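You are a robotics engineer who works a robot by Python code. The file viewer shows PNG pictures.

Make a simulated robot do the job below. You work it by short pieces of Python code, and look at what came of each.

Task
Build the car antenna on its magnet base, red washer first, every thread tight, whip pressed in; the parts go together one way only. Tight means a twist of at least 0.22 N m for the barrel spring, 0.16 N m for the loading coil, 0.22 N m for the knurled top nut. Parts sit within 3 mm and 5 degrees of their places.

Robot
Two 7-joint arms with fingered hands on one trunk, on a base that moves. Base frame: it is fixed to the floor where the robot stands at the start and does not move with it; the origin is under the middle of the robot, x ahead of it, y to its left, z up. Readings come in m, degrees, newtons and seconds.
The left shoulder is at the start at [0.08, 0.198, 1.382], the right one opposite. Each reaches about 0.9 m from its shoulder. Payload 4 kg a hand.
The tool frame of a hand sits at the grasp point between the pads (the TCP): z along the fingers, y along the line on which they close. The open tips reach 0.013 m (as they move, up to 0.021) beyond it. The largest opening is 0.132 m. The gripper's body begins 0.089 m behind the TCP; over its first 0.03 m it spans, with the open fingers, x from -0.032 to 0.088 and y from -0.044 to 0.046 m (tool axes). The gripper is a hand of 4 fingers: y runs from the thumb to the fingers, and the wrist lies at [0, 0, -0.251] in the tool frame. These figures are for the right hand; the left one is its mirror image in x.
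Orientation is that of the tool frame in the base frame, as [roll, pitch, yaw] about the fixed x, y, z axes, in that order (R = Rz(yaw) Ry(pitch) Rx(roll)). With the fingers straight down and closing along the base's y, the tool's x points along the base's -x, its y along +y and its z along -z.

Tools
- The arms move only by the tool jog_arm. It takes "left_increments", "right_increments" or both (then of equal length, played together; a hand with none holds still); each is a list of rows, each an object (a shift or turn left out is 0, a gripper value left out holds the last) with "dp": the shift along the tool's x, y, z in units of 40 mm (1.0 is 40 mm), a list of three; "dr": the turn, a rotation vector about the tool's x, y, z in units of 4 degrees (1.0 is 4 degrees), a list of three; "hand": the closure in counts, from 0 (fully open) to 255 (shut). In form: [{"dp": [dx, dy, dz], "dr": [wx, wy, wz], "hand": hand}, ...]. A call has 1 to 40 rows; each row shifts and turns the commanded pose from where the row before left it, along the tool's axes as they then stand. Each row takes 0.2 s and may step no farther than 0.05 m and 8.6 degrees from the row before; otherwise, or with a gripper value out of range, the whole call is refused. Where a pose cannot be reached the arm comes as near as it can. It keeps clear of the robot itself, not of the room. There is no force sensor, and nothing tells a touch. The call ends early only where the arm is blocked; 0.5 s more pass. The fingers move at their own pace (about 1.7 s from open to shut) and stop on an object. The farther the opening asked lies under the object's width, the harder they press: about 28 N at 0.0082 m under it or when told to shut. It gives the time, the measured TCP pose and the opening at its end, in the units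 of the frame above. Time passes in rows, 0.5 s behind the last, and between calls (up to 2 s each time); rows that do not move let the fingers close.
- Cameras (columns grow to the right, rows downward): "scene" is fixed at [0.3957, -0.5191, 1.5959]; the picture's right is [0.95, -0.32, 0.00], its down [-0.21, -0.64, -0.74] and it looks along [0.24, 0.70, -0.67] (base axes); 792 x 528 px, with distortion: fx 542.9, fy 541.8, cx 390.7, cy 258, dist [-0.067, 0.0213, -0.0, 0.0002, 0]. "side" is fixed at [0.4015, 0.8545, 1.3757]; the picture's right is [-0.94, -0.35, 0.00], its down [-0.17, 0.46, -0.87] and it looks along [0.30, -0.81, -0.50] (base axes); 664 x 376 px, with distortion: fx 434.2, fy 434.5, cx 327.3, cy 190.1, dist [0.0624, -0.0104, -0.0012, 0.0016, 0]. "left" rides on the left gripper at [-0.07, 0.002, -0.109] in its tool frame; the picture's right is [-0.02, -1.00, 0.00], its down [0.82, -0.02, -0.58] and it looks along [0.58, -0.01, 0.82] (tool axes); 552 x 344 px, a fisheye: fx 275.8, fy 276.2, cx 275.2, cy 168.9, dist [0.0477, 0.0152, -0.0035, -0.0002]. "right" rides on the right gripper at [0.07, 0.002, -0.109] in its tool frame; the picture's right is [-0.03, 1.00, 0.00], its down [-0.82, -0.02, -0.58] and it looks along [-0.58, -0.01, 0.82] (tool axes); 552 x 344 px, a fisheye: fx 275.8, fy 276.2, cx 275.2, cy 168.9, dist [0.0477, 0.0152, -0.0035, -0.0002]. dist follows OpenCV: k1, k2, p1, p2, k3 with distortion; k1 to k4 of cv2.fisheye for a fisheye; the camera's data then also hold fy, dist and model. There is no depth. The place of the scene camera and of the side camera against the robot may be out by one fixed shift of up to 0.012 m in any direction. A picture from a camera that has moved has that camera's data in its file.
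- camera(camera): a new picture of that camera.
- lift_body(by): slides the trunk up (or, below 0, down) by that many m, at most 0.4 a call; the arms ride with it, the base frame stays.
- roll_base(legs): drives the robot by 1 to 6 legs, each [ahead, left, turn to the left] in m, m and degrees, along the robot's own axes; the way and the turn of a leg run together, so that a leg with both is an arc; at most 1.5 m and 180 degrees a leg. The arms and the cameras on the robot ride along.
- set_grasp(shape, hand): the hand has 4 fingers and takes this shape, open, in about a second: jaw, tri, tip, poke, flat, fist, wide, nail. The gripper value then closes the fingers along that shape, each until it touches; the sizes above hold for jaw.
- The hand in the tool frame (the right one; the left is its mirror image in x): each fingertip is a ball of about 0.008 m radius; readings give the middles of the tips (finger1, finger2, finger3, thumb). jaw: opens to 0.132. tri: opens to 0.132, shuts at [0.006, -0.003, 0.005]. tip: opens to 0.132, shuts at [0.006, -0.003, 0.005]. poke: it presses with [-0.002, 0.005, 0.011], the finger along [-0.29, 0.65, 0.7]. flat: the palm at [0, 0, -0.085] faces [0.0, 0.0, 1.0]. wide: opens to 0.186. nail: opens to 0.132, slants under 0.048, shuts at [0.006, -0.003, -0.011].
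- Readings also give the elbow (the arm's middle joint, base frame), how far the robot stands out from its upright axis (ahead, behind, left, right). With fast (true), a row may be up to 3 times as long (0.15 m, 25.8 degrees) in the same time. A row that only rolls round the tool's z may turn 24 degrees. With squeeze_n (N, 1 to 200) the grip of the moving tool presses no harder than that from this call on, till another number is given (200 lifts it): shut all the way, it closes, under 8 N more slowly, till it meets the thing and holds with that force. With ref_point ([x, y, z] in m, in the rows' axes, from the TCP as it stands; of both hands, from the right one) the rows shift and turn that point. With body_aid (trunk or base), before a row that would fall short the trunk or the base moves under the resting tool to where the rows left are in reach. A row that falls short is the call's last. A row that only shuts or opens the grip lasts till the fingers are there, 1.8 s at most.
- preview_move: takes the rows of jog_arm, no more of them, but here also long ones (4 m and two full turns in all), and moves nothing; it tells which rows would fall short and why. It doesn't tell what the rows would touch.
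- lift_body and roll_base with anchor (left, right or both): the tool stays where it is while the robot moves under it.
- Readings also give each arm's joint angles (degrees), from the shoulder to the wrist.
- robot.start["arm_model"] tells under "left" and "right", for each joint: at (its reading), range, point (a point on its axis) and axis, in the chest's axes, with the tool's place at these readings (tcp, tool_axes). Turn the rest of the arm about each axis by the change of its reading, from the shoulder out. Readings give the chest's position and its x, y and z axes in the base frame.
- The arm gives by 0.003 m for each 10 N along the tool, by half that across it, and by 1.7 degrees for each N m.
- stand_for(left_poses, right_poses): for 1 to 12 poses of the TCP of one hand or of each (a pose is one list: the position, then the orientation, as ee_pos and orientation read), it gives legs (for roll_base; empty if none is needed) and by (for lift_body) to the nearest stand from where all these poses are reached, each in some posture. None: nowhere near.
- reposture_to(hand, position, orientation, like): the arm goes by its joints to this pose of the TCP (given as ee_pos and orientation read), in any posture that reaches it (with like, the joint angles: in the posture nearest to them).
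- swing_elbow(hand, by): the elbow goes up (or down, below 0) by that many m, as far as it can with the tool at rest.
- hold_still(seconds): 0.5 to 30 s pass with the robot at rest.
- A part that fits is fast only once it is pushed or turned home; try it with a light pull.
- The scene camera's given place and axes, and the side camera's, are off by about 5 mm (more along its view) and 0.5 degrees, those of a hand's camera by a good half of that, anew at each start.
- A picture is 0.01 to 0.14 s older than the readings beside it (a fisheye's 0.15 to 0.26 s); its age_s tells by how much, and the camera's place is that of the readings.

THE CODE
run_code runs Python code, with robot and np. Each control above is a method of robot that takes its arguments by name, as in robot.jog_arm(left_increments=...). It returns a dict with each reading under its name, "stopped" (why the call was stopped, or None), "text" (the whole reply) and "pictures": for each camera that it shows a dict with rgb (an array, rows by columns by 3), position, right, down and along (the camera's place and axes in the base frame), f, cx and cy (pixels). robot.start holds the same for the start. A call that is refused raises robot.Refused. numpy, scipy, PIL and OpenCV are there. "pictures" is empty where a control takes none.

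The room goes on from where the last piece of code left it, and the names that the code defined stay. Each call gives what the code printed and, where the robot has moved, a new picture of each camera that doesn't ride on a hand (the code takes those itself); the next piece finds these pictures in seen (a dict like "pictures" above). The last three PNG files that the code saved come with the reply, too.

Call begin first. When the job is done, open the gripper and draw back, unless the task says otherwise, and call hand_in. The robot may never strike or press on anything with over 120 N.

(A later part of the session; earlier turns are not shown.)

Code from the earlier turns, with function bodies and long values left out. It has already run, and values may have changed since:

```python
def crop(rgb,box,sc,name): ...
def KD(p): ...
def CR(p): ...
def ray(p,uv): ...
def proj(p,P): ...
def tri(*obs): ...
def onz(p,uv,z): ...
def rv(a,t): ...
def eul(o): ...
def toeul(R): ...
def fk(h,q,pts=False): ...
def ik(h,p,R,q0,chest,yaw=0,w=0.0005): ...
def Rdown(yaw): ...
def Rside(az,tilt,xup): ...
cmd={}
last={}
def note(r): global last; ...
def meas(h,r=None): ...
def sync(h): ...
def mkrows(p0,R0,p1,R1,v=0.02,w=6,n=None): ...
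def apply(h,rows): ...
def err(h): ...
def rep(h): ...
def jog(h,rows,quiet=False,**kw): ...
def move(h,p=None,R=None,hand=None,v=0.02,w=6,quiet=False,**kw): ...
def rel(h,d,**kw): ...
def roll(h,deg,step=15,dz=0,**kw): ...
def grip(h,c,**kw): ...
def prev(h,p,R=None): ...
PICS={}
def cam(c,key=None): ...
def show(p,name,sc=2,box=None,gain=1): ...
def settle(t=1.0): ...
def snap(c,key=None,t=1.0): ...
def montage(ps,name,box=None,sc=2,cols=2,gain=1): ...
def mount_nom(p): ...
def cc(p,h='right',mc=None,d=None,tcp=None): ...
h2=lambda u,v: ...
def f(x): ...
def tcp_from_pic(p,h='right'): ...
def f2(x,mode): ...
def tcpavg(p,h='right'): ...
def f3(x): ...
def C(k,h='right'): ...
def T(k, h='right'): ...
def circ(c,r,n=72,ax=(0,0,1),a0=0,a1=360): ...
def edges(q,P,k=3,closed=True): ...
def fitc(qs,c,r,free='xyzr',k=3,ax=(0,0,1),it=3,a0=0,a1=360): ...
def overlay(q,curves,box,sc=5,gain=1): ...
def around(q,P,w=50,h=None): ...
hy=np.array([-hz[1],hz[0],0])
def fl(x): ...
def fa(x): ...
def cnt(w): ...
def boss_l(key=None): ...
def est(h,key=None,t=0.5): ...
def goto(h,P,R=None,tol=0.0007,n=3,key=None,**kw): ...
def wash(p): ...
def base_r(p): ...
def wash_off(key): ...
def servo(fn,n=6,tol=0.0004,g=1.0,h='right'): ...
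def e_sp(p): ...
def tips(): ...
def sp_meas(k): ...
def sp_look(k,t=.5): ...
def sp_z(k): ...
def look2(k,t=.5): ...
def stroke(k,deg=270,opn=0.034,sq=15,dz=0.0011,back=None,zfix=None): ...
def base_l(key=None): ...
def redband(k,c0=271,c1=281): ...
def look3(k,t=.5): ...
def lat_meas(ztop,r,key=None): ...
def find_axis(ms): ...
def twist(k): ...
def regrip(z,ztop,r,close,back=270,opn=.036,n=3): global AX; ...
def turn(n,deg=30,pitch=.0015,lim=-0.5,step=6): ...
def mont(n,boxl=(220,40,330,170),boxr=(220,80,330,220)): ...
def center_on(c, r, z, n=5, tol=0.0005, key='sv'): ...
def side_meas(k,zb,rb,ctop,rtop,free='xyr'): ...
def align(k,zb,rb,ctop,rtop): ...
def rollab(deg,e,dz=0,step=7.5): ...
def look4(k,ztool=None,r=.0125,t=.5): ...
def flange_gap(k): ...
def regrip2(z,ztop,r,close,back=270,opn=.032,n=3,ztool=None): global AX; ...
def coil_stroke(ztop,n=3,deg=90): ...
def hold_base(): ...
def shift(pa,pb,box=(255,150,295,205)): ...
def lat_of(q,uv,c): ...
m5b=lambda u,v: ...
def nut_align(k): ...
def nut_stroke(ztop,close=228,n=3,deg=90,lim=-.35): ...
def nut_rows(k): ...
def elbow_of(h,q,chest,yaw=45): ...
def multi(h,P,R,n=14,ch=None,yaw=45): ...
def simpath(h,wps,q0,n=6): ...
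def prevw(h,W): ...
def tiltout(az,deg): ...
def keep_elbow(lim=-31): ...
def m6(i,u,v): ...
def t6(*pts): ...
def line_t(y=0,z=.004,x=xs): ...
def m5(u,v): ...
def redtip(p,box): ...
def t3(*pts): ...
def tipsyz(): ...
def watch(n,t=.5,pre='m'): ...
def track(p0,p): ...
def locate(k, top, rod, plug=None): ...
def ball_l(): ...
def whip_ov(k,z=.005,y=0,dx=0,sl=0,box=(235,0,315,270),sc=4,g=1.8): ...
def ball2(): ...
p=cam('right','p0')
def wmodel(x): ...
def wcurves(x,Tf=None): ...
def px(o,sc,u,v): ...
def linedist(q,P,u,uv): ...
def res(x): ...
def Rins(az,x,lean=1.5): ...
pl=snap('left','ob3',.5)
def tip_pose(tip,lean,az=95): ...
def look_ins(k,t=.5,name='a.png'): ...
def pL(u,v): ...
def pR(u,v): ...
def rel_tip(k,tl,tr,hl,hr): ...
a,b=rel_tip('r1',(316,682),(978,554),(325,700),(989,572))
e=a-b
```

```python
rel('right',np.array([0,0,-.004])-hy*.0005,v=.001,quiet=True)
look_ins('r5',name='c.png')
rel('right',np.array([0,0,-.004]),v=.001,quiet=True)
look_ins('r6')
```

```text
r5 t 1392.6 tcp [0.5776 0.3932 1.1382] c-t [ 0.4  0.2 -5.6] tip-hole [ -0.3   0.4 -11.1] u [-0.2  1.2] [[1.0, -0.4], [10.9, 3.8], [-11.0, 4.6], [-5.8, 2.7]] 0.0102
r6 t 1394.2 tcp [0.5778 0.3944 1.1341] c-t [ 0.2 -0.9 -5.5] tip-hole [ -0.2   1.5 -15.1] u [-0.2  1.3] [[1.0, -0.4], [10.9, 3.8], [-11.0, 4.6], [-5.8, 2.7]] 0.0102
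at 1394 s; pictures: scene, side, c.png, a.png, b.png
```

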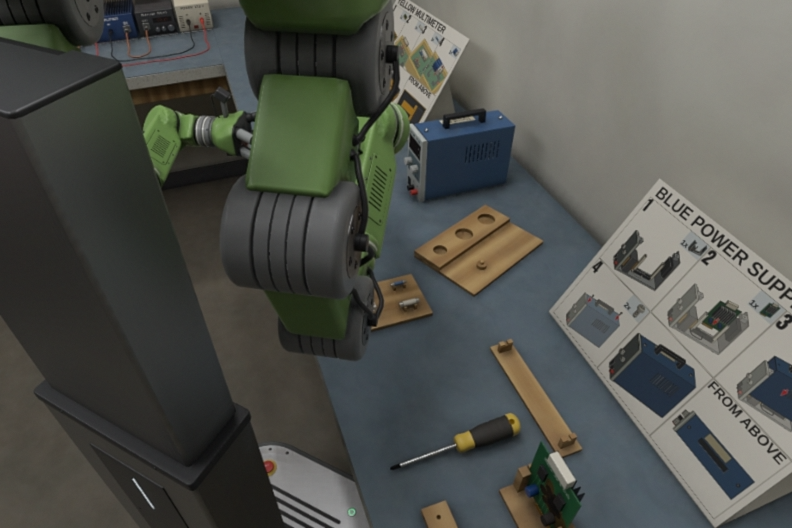

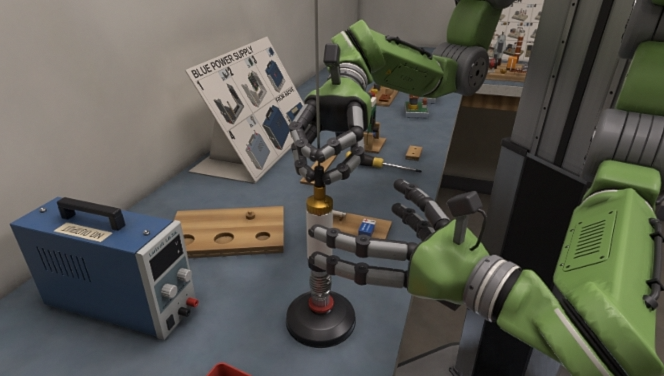

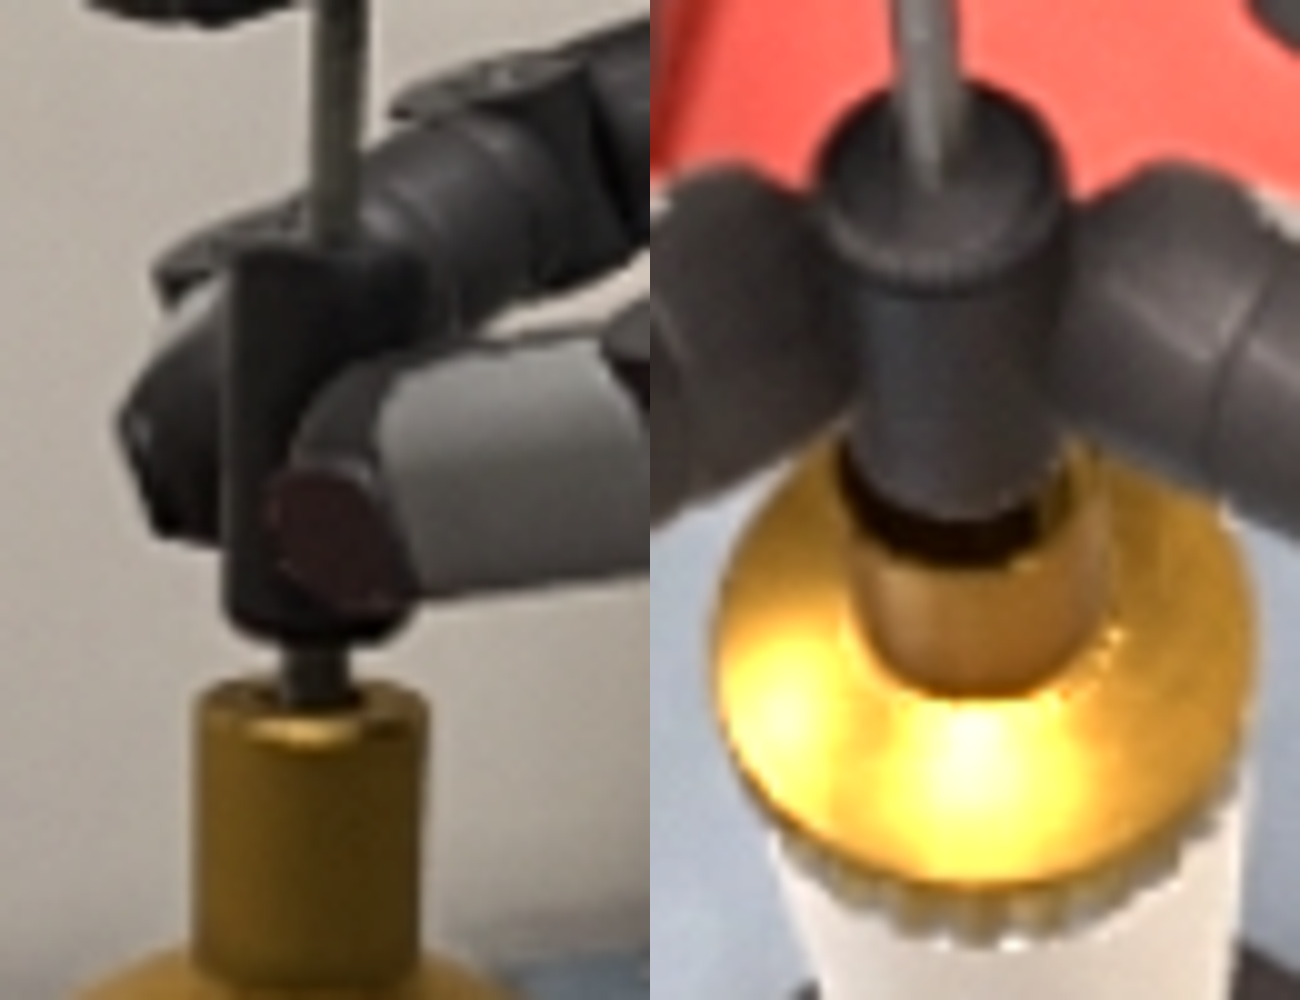

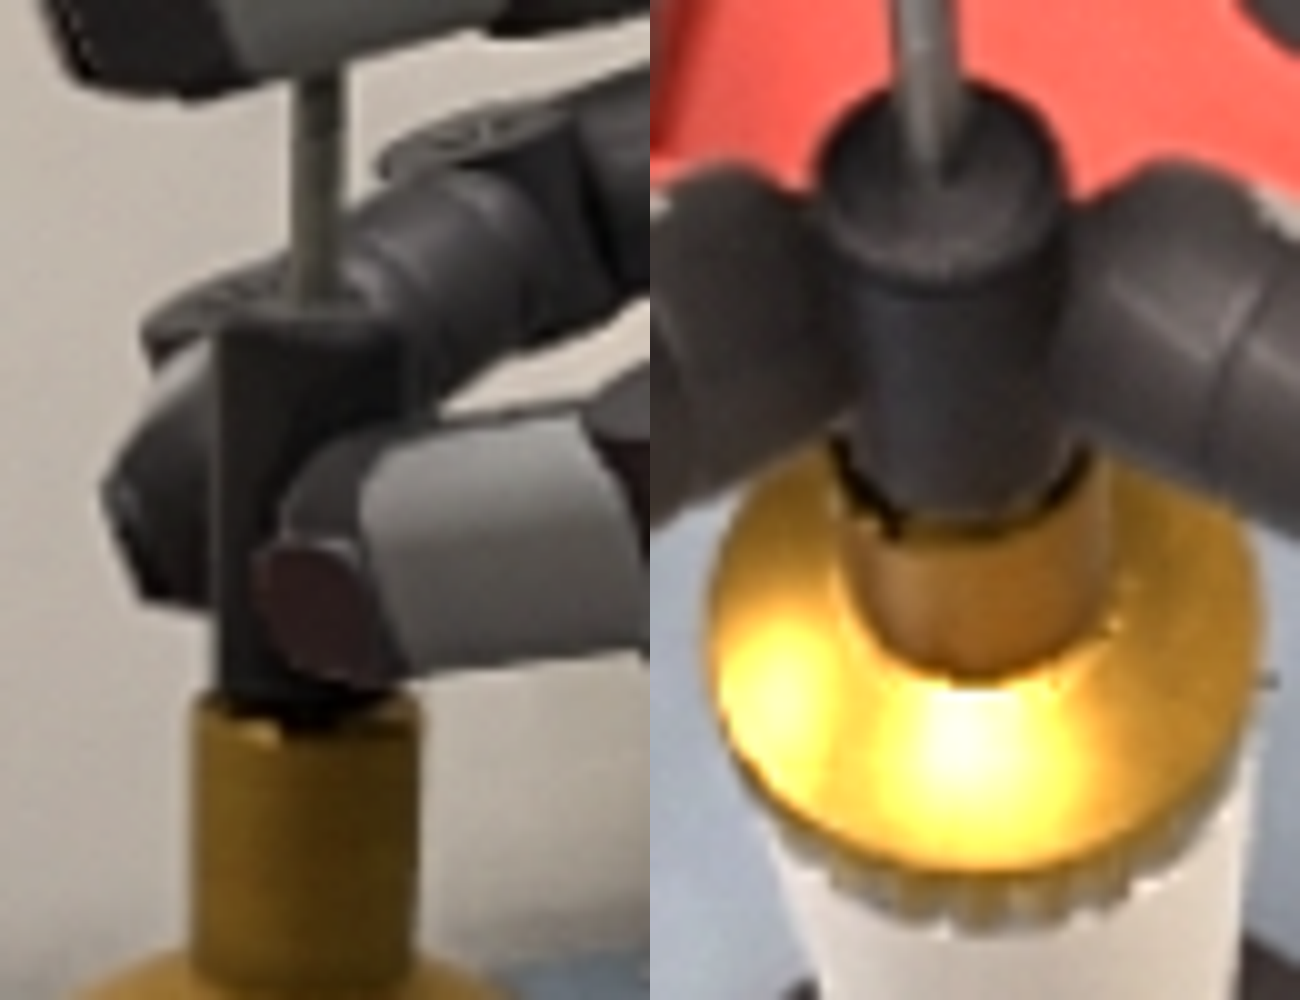

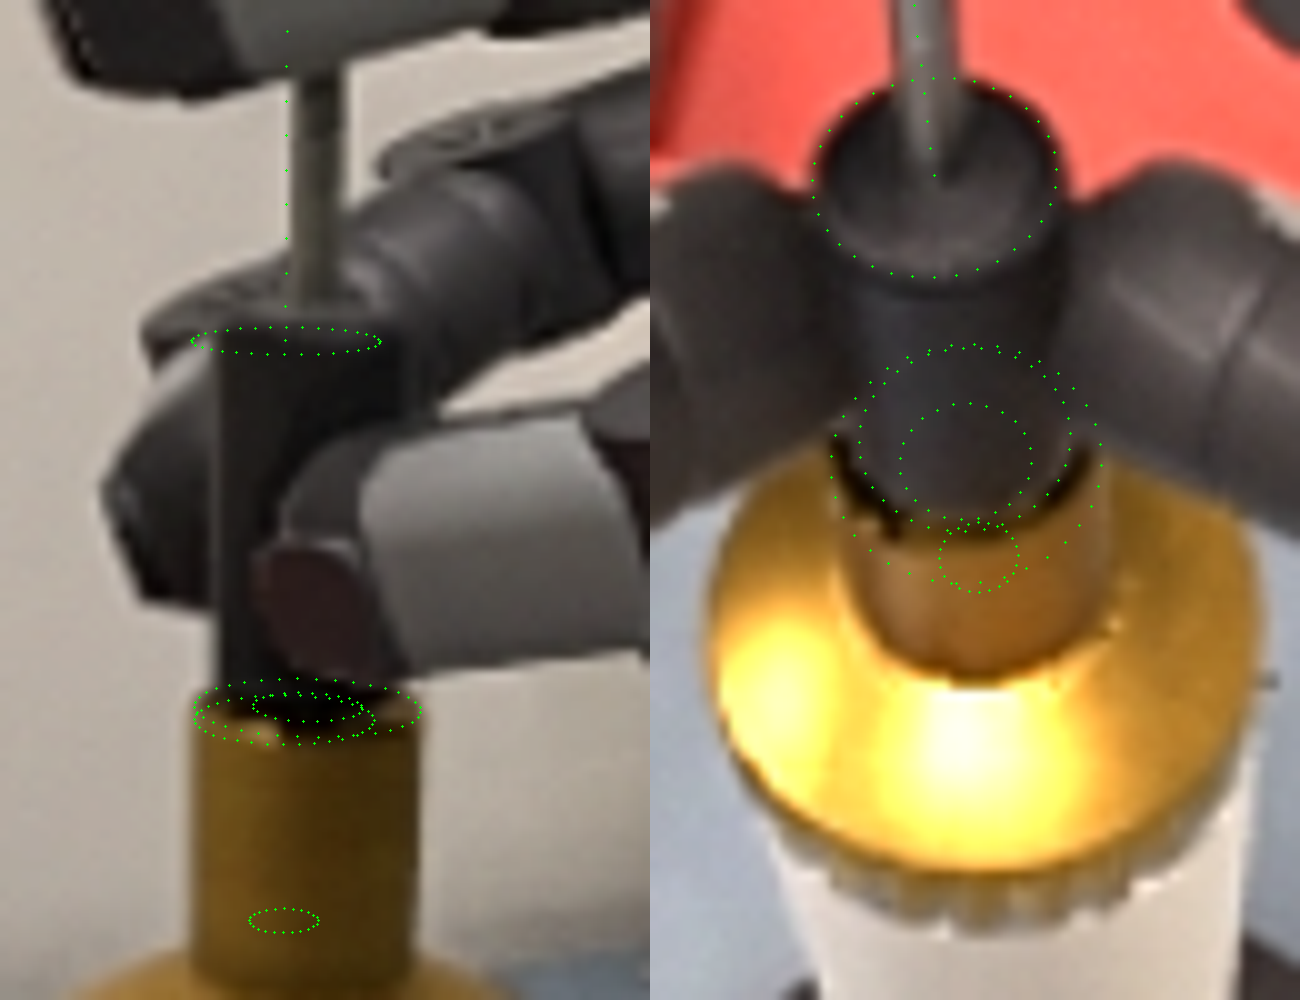

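```python
for k in ['r7','r8']:
    rel('right',np.array([0,0,-.0025])-hy*.0003,v=.001,quiet=True)
    look_ins(k)
montage([PICS[k+'l'] for k in ['r5','r6','r7','r8']],'b.png',(255,10,300,100),9,cols=4,gain=1.8)
```

```text
r7 t 1395.4 tcp [0.5777 0.3943 1.1337] c-t [ 0.2 -1.1 -7.6] tip-hole [ -0.3   1.4 -15.5] u [-0.2  1.2] [[1.0, -0.4], [10.9, 3.8], [-11.0, 4.6], [-5.8, 2.7]] 0.0102
r8 t 1396.8 tcp [0.5768 0.3926 1.1318] c-t [ 0.9  0.4 -8.2] tip-hole [ -1.1  -0.3 -17.4] u [-0.3  1.2] [[1.0, -0.4], [10.9, 3.8], [-11.0, 4.6], [-5.8, 2.7]] 0.0102
at 1397 s; pictures: scene, side, a.png, b.png
```

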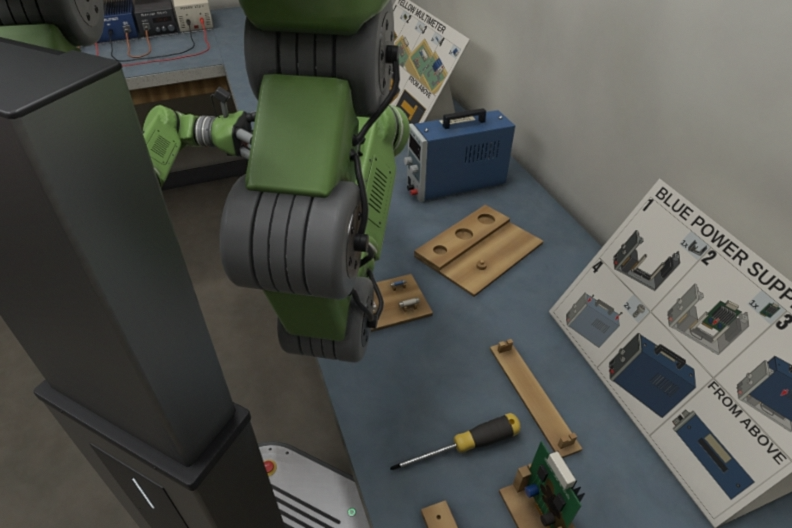

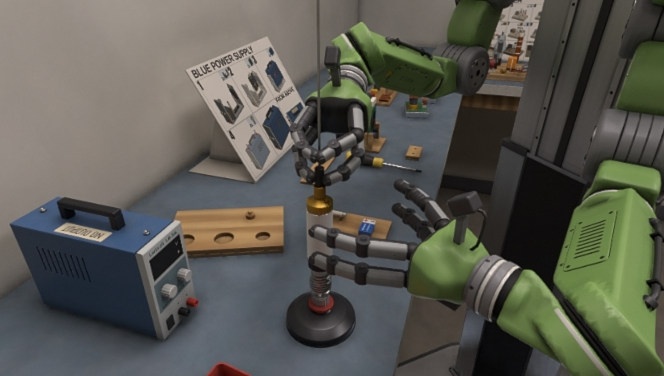

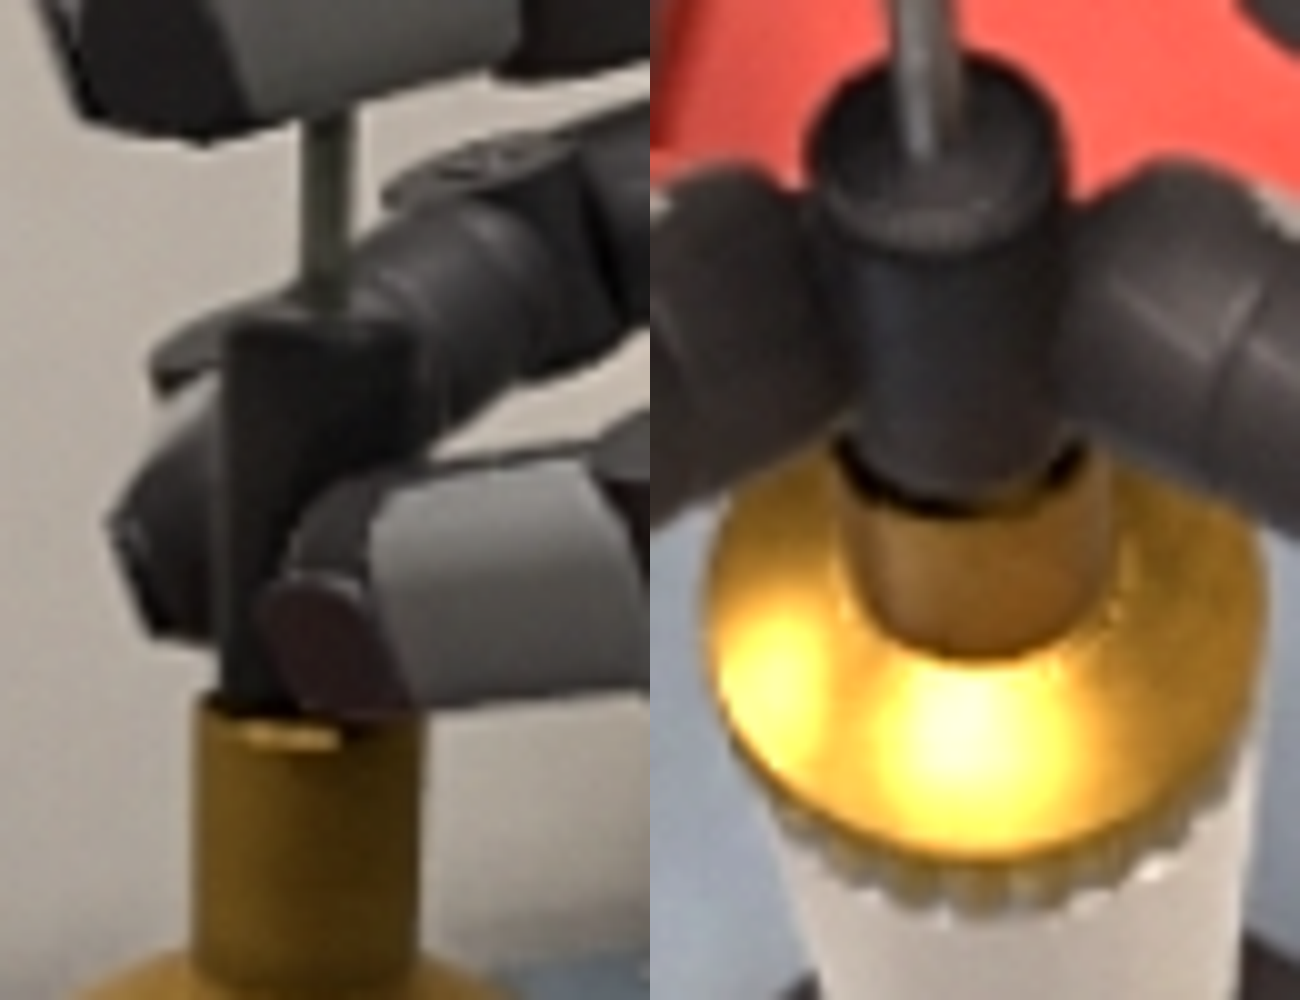

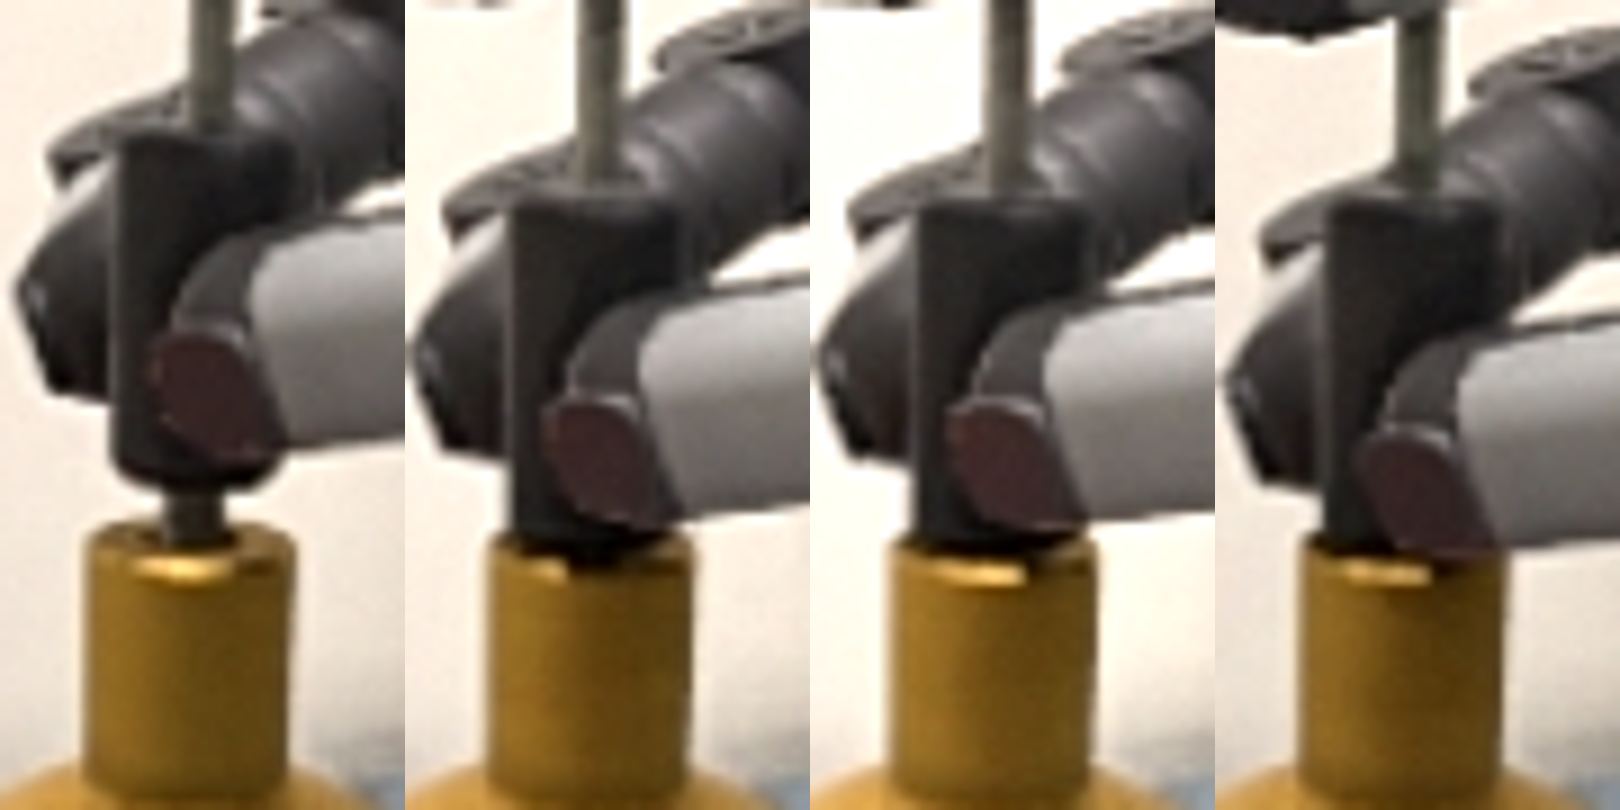

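```python
rel('right',[0,0,.006],v=.001,quiet=True);look_ins('r9')
rel('right',[0,0,.002],v=.0007,quiet=True);look_ins('r10')
rel('right',[0,0,.0015],v=.0005,quiet=True);look_ins('r11')
montage([PICS[k+'l'] for k in ['r8','r9','r10','r11']],'b.png',(255,10,300,100),9,cols=4,gain=1.8)
for k in ['r9','r10','r11']: print(k,'nut',shift(PICS['r8l'],PICS[k+'l'],(248,85,305,128)),'base',shift(PICS['r8l'],PICS[k+'l'],(222,250,322,325)),'bg',shift(PICS['r8l'],PICS[k+'l'],(130,90,200,200)))
```

```text
r9 t 1398.8 tcp [0.5772 0.3934 1.1329] c-t [ 0.5 -0.4 -3.3] tip-hole [ -0.8   0.2 -16.3] u [-0.2  1.6] [[1.0, -0.4], [10.9, 3.8], [-12.0, 4.2], [-5.8, 2.7]] 0.0102
r10 t 1399.9 tcp [0.5779 0.3931 1.1325] c-t [-0.2 -0.2 -0.9] tip-hole [ -0.   -0.3 -16.7] u [-0.2  1.8] [[1.0, -0.4], [10.9, 3.8], [-11.9, 3.9], [-5.8, 2.7]] 0.0102
r11 t 1401.3 tcp [0.578  0.3932 1.1328] c-t [-0.3 -0.3  0.3] tip-hole [  0.   -0.1 -16.4] u [-0.2  1.8] [[1.0, -0.4], [10.9, 3.8], [-11.9, 3.9], [-5.8, 2.7]] 0.0102
r9 nut (array([ 1.25, -0.5 ]), 1.0) base (array([ 0.75, -0.25]), 0.99) bg (array([ 0.5 , -0.25]), 0.98)
r10 nut (array([ 1.5, -0.5]), 1.0) base (array([0.75, 0.  ]), 0.99) bg (array([ 0.25, -0.25]), 0.98)
r11 nut (array([ 1.5 , -0.75]), 0.99) base (array([ 0.75, -0.25]), 0.99) bg (array([ 0.5 , -0.25]), 0.98)
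at 1401 s; pictures: scene, side, a.png, b.png
```

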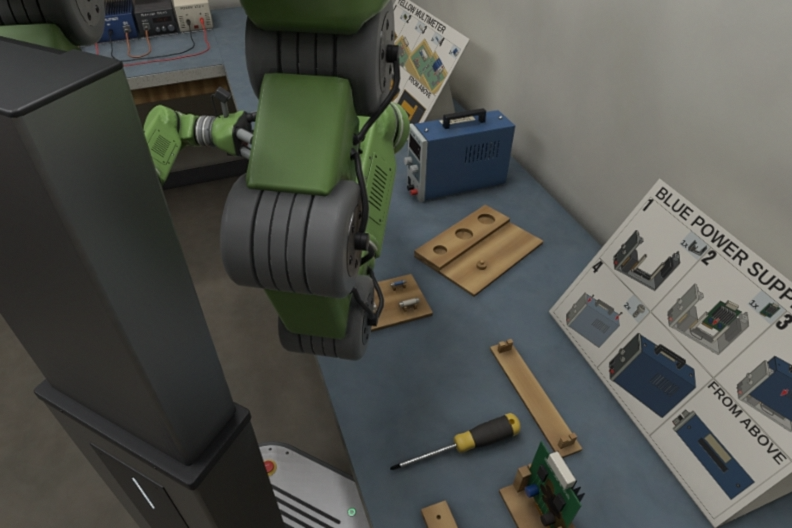

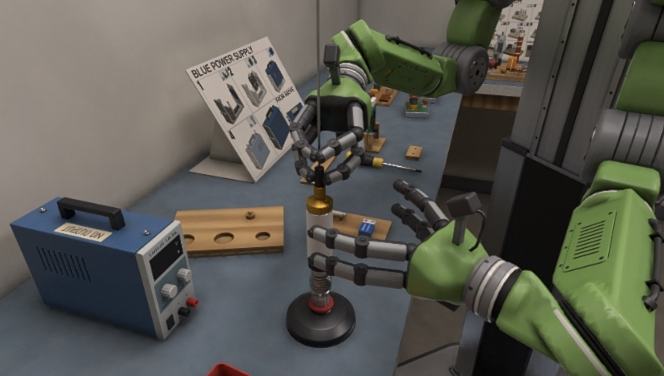

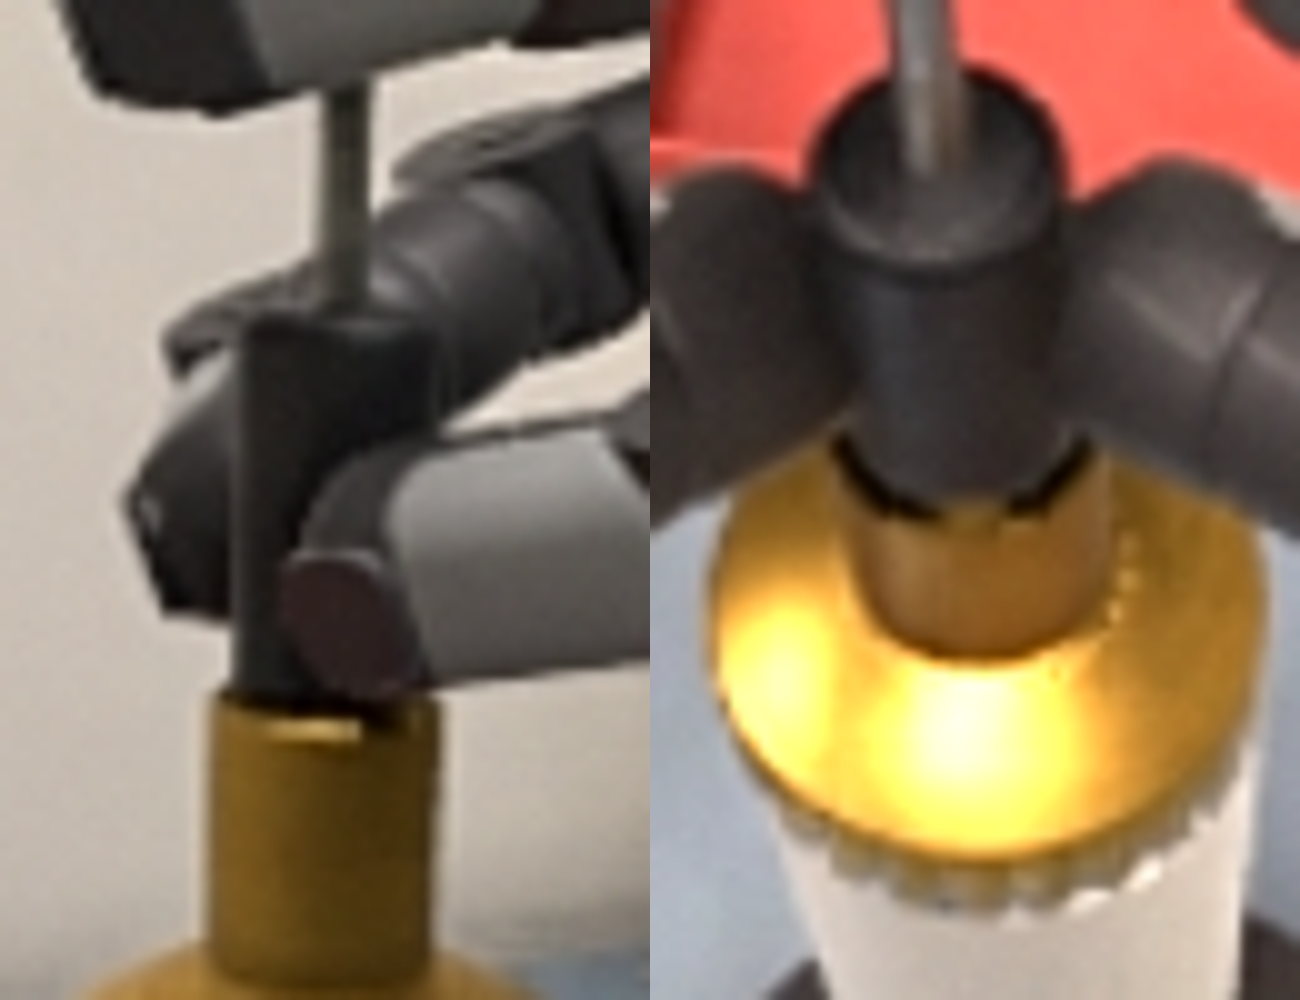

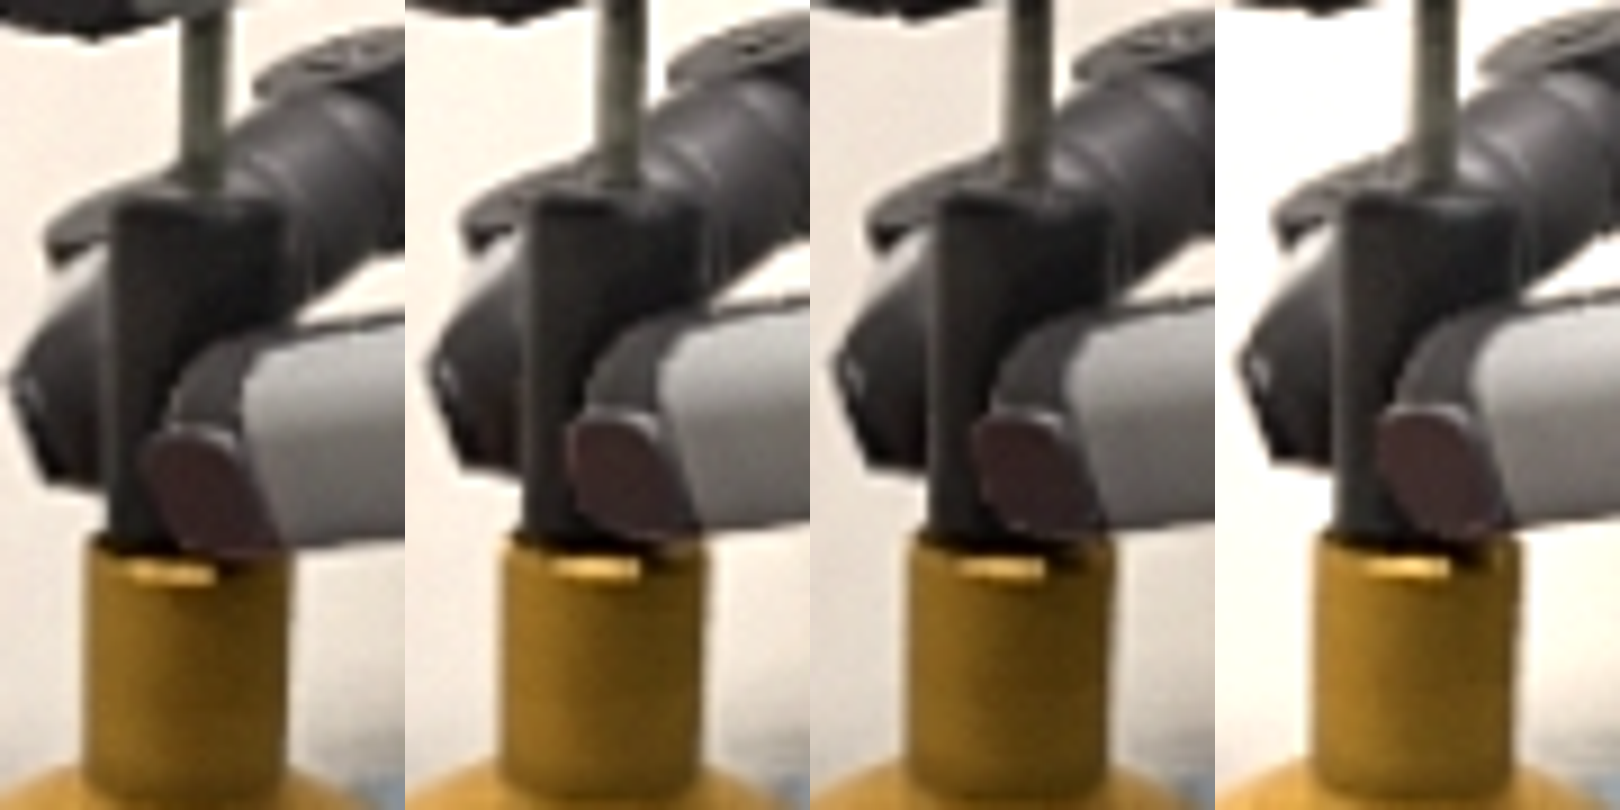

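```python
rel('right',[0,0,.0015],v=.0005,quiet=True);look_ins('r12',1)
for k in ['r12']: print(k,'nut',shift(PICS['r11l'],PICS[k+'l'],(248,85,305,128)),'base',shift(PICS['r11l'],PICS[k+'l'],(222,250,322,325)),'bg',shift(PICS['r11l'],PICS[k+'l'],(130,90,200,200)))
rel('right',[0,0,-.004],v=.001,quiet=True);look_ins('r13',.5,'c.png')
montage([PICS[k+'l'] for k in ['r11','r12','r13']],'b.png',(255,10,300,100),9,cols=4,gain=1.8)
```

```text
r12 t 1403.0 tcp [0.5777 0.3941 1.1328] c-t [ 0.  -1.1  1.8] tip-hole [ -0.3   0.7 -16.4] u [-0.1  1.8] [[1.0, -0.4], [10.9, 3.8], [-11.9, 3.9], [-5.8, 2.7]] 0.0103
r12 nut (array([0.25, 0.  ]), 1.0) base (array([0.25, 0.  ]), 0.99) bg (array([0., 0.]), 0.99)
r13 t 1404.7 tcp [0.577  0.3945 1.1331] c-t [ 0.7 -1.6 -2.5] tip-hole [ -1.    1.3 -16.2] u [-0.2  1.7] [[1.0, -0.4], [10.9, 3.8], [-11.9, 3.9], [-5.8, 2.7]] 0.0103
at 1405 s; pictures: scene, side, a.png, c.png, b.png
```

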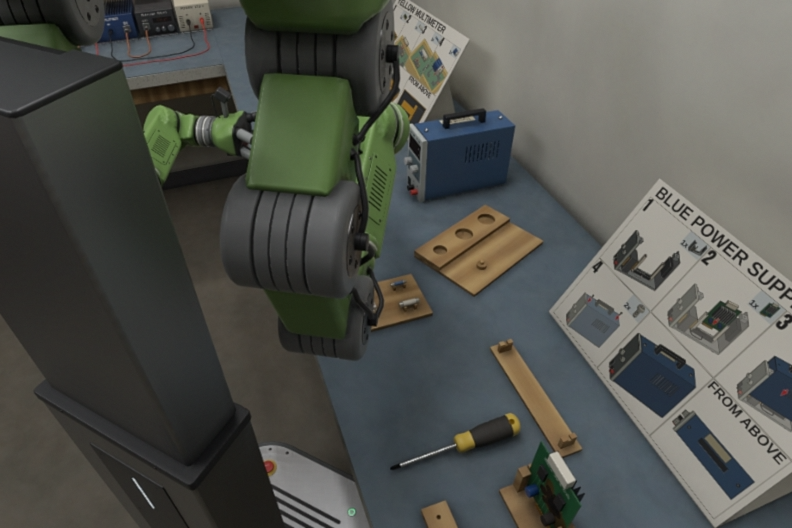

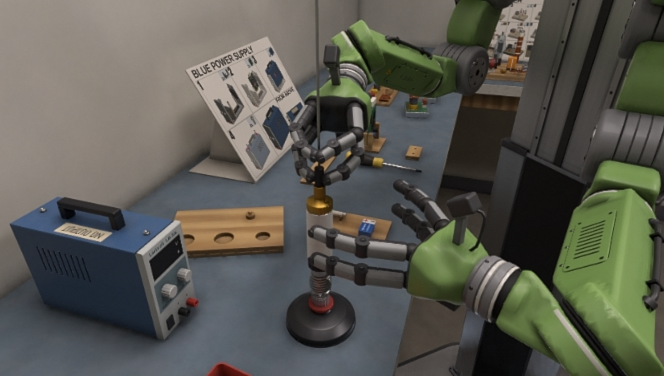

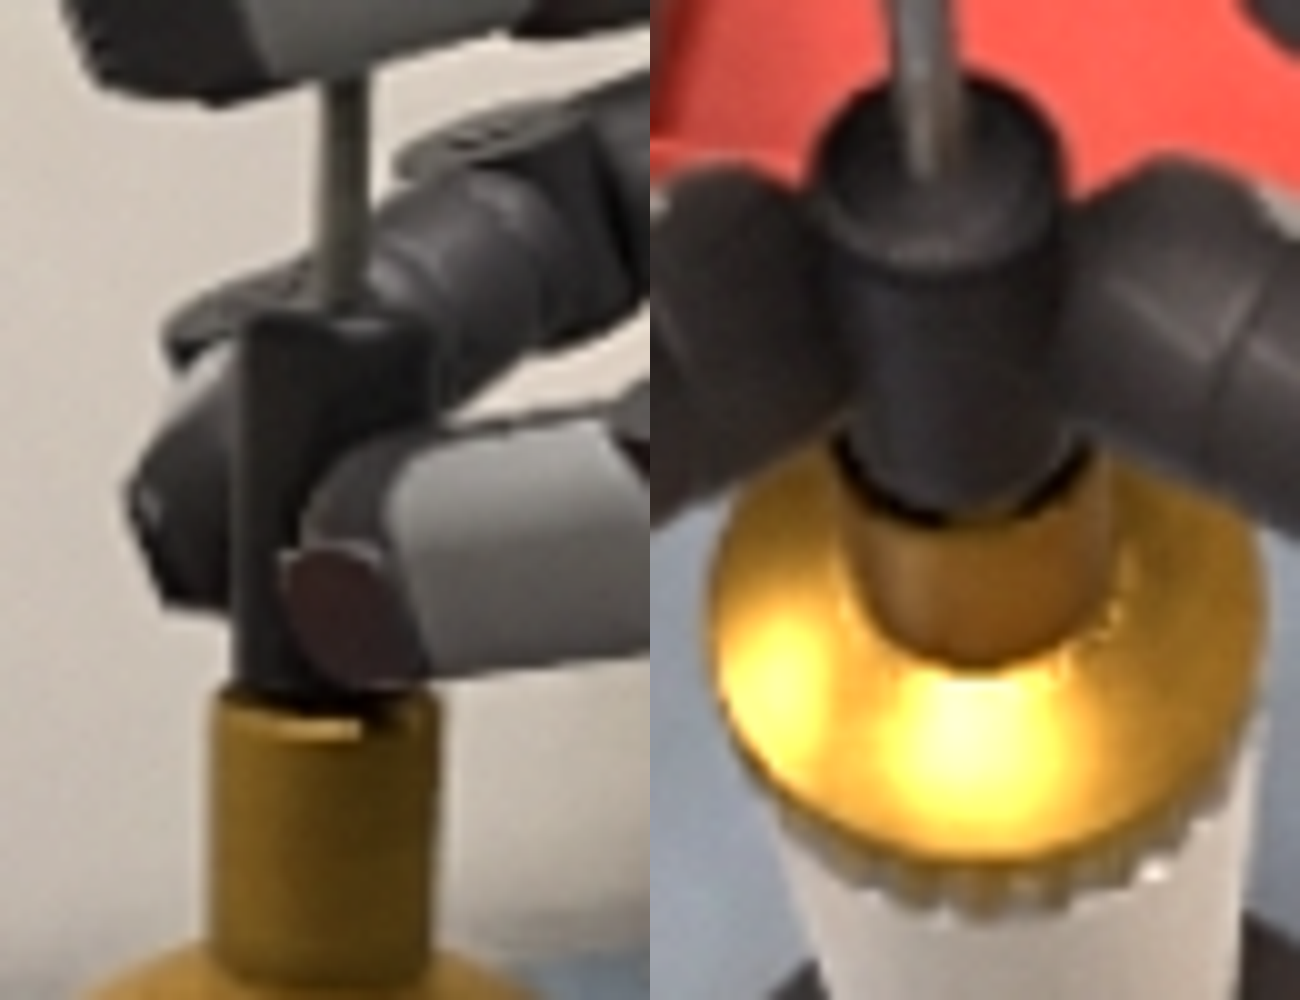

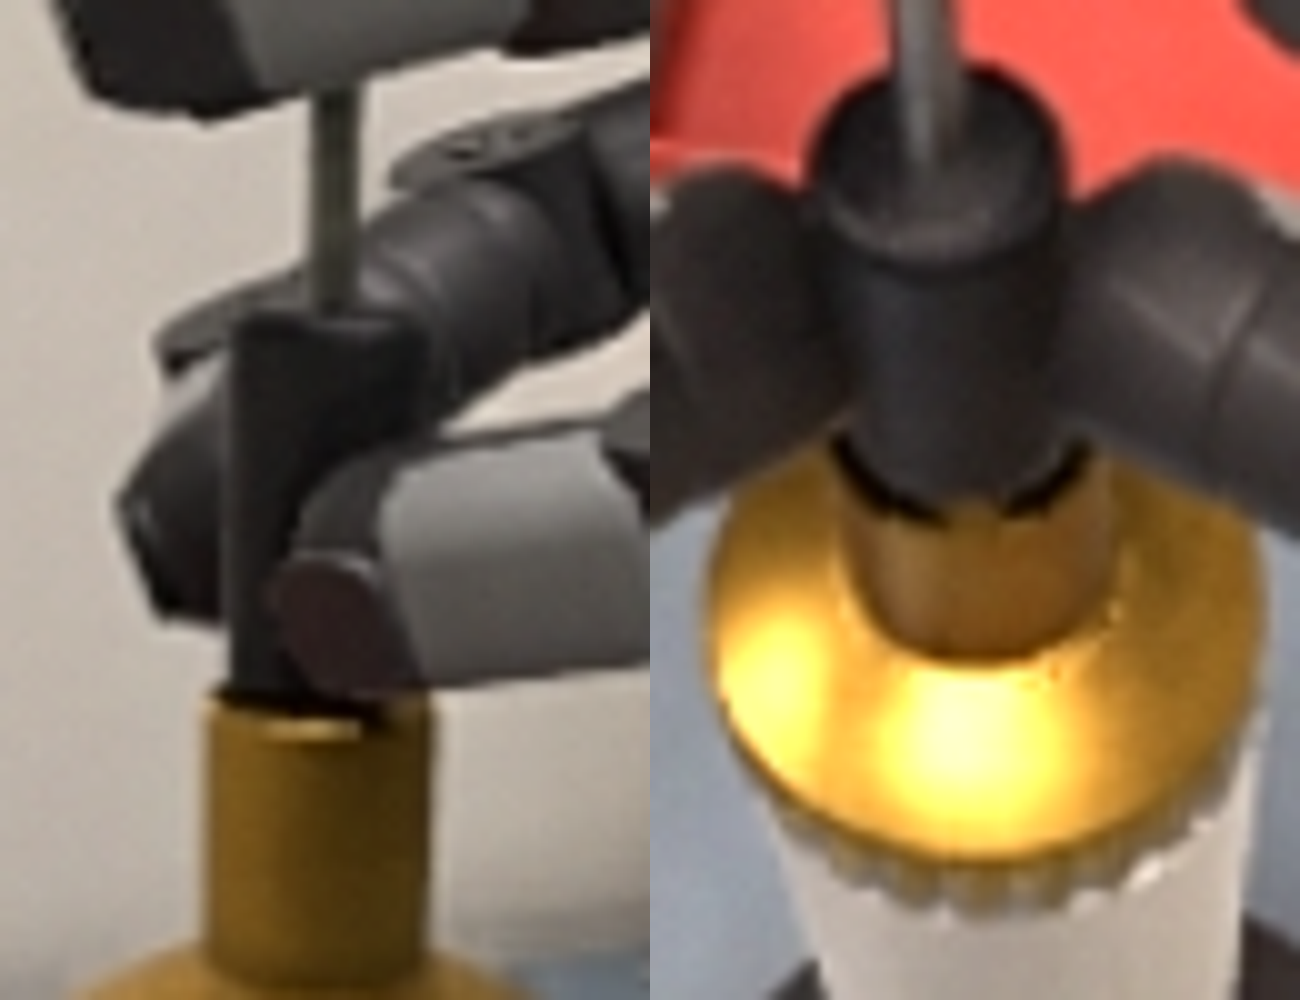

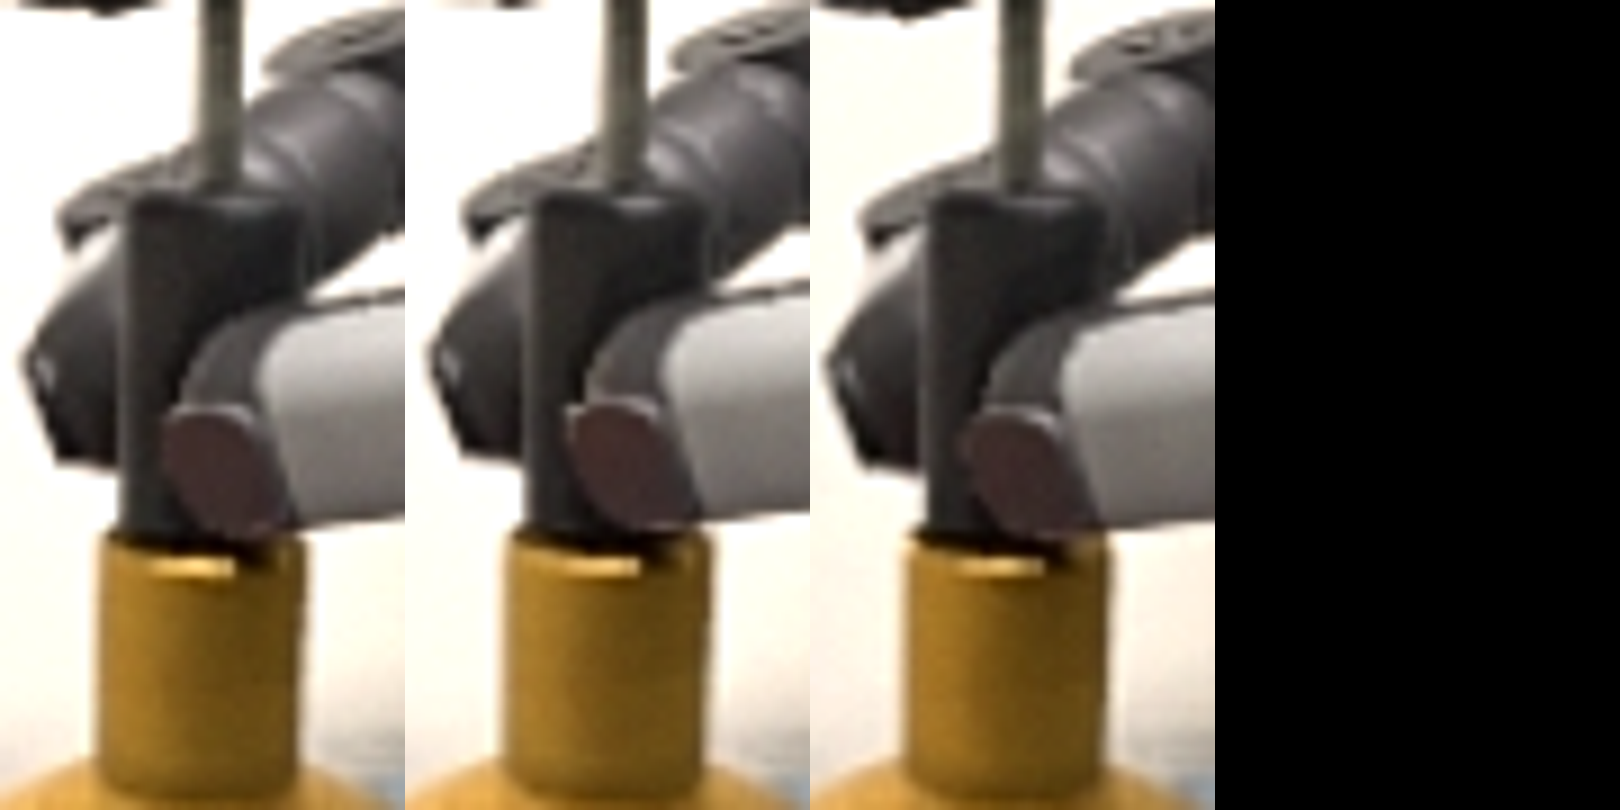

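```python
rel('right',[0,0,.0015],v=.001,quiet=True)
grip('right',cnt(.02),quiet=True);grip('right',cnt(.06),quiet=True);snap('right','s0',.5)
back=-np.array([np.cos(np.radians(95)),np.sin(np.radians(95)),0])
rel('right',back*.035+[0,0,.002],v=.004,quiet=True)
move('right',cmd['right'][0]+back*.04+[.03,0,0.0],Rside(108,12,1),v=.008,w=2)
p=snap('right','s1',1);pl=cam('left','s1l')
show(pl,'a.png',2);show(p,'b.png',2);show(pl,'c.png',10,(245,0,310,130),1.4)
```

```text
STOPPED stopped in row 8 (right hand): the arm was blocked (arm near the robot's body); the commanded pose is now the measured one
time_s: 1412.6
left_ee_pos: [0.5061, 0.4252, 1.0852]
left_orientation: [-121.3, 89.9, -146.2]
left_width: 0.132
left_shape: jaw
left_fingertips: [[-0.0185, 0.0743, 0.0046], [0.0184, 0.0751, 0.0053], [0.0175, -0.0738, 0.005], [-0.0183, -0.0744, 0.0044]]
left_joint angles: [32.5, -38.1, 63.6, 61.5, 135.2, -128.3, 42.9]
left_elbow: [0.2128, 0.2344, 1.1399]
right_ee_pos: [0.6042, 0.3288, 1.1344]
right_orientation: [-177.2, -75.2, 101.4]
right_width: 0.0596
right_shape: jaw
right_fingertips: [[0.0183, 0.0378, 0.0047], [-0.0184, 0.0376, 0.0047], [-0.0183, -0.0377, 0.0047], [0.0198, -0.0377, 0.0062]]
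right_joint angles: [6.6, -44.4, 46.9, 109.2, 92.8, -88.5, 54.7]
right_elbow: [0.4316, -0.0927, 1.1188]
right joints allow a turn about the tool's z of: [30.0, -230.0]
trunk travel left (down, up): [-0.815, 0.025]
robot x, y, heading: [0.2937, 0.038, 45.1]
stands out: [0.506, 0.275, 0.418, 0.275]
chest position: [0.2943, 0.0388, 1.4051]
chest axes: [[0.7072, 0.707, -0.0005], [-0.707, 0.7072, -0.0003], [0.0002, 0.0006, 1.0]]
stopped in row 8 (right hand): the arm was blocked (arm near the robot's body); the commanded pose is now the measured one
right pos [0.6042 0.3288 1.1344] ori [-177.2, -75.2, 101.4] err mm [-10.1  10.6   0.3] deg [-3.62 -2.76  1.6 ] w 0.0596 q [  7. -44.  47. 109.  93. -88.  55.] t 1412.6
Traceback (most recent call last):
  File "code162", line 5, in <module>
    move('right',cmd['right'][0]+back*.04+[.03,0,0.0],Rside(108,12,1),v=.008,w=2)
    ~~~~^^^^^^^^^^^^^^^^^^^^^^^^^^^^^^^^^^^^^^^^^^^^^^^^^^^^^^^^^^^^^^^^^^^^^^^^^
  File "code6", line 40, in move
    return jog(h,rows,quiet,**kw)
  File "code6", line 33, in jog
    print(r['text']);rep(h);raise RuntimeError('stopped')
                            ^^^^^^^^^^^^^^^^^^^^^^^^^^^^^
RuntimeError: stopped
at 1413 s; pictures: scene, side
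```

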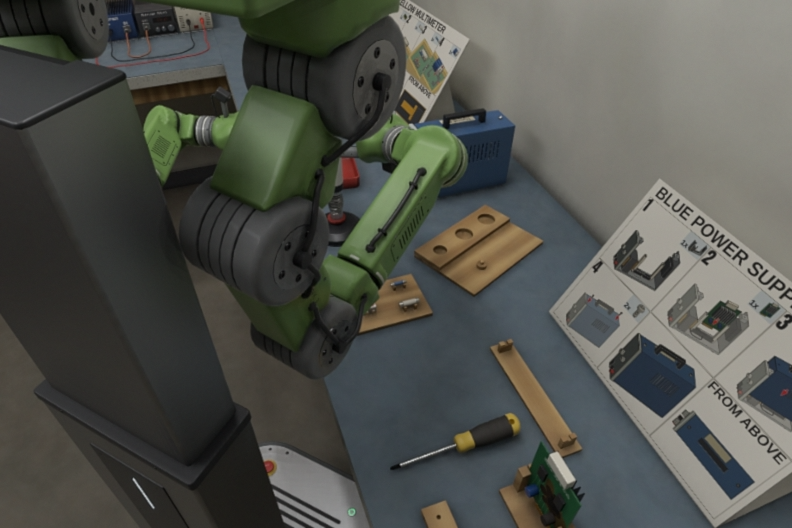

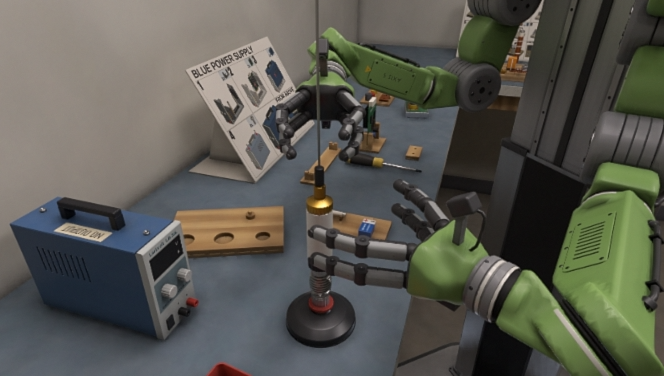

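```python
sync('right')
p=snap('right','s1',1);pl=cam('left','s1l')
show(pl,'a.png',2);show(p,'b.png',2);show(pl,'c.png',9,(245,0,310,130),1.4)
r=note(robot.swing_elbow(hand='right',by=-0.04));print(r['stopped'],last['right_joint angles'],last['left_joint angles'],last['chest position']);sync('right');rep('right');rep('left')
```

```text
None [6.6, -44.4, 46.9, 109.2, 92.8, -88.5, 54.7] [32.5, -38.1, 63.6, 61.5, 135.2, -128.3, 42.9] [0.2945, 0.039, 1.4051]
right pos [0.6046 0.3289 1.1345] ori [-177.0, -75.2, 101.4] err mm [0. 0. 0.] deg [0. 0. 0.] w 0.0596 q [  7. -44.  47. 109.  93. -88.  55.] t 1414.6
left pos [0.5063 0.4253 1.0851] ori [-122.7, 89.9, -147.6] err mm [1.3 0.7 0.1] deg [-0.1   0.05 -0.08] w 0.132 q [  32.  -38.   64.   62.  135. -128.   43.] t 1414.6
at 1415 s; pictures: scene, side, a.png, b.png, c.png
```

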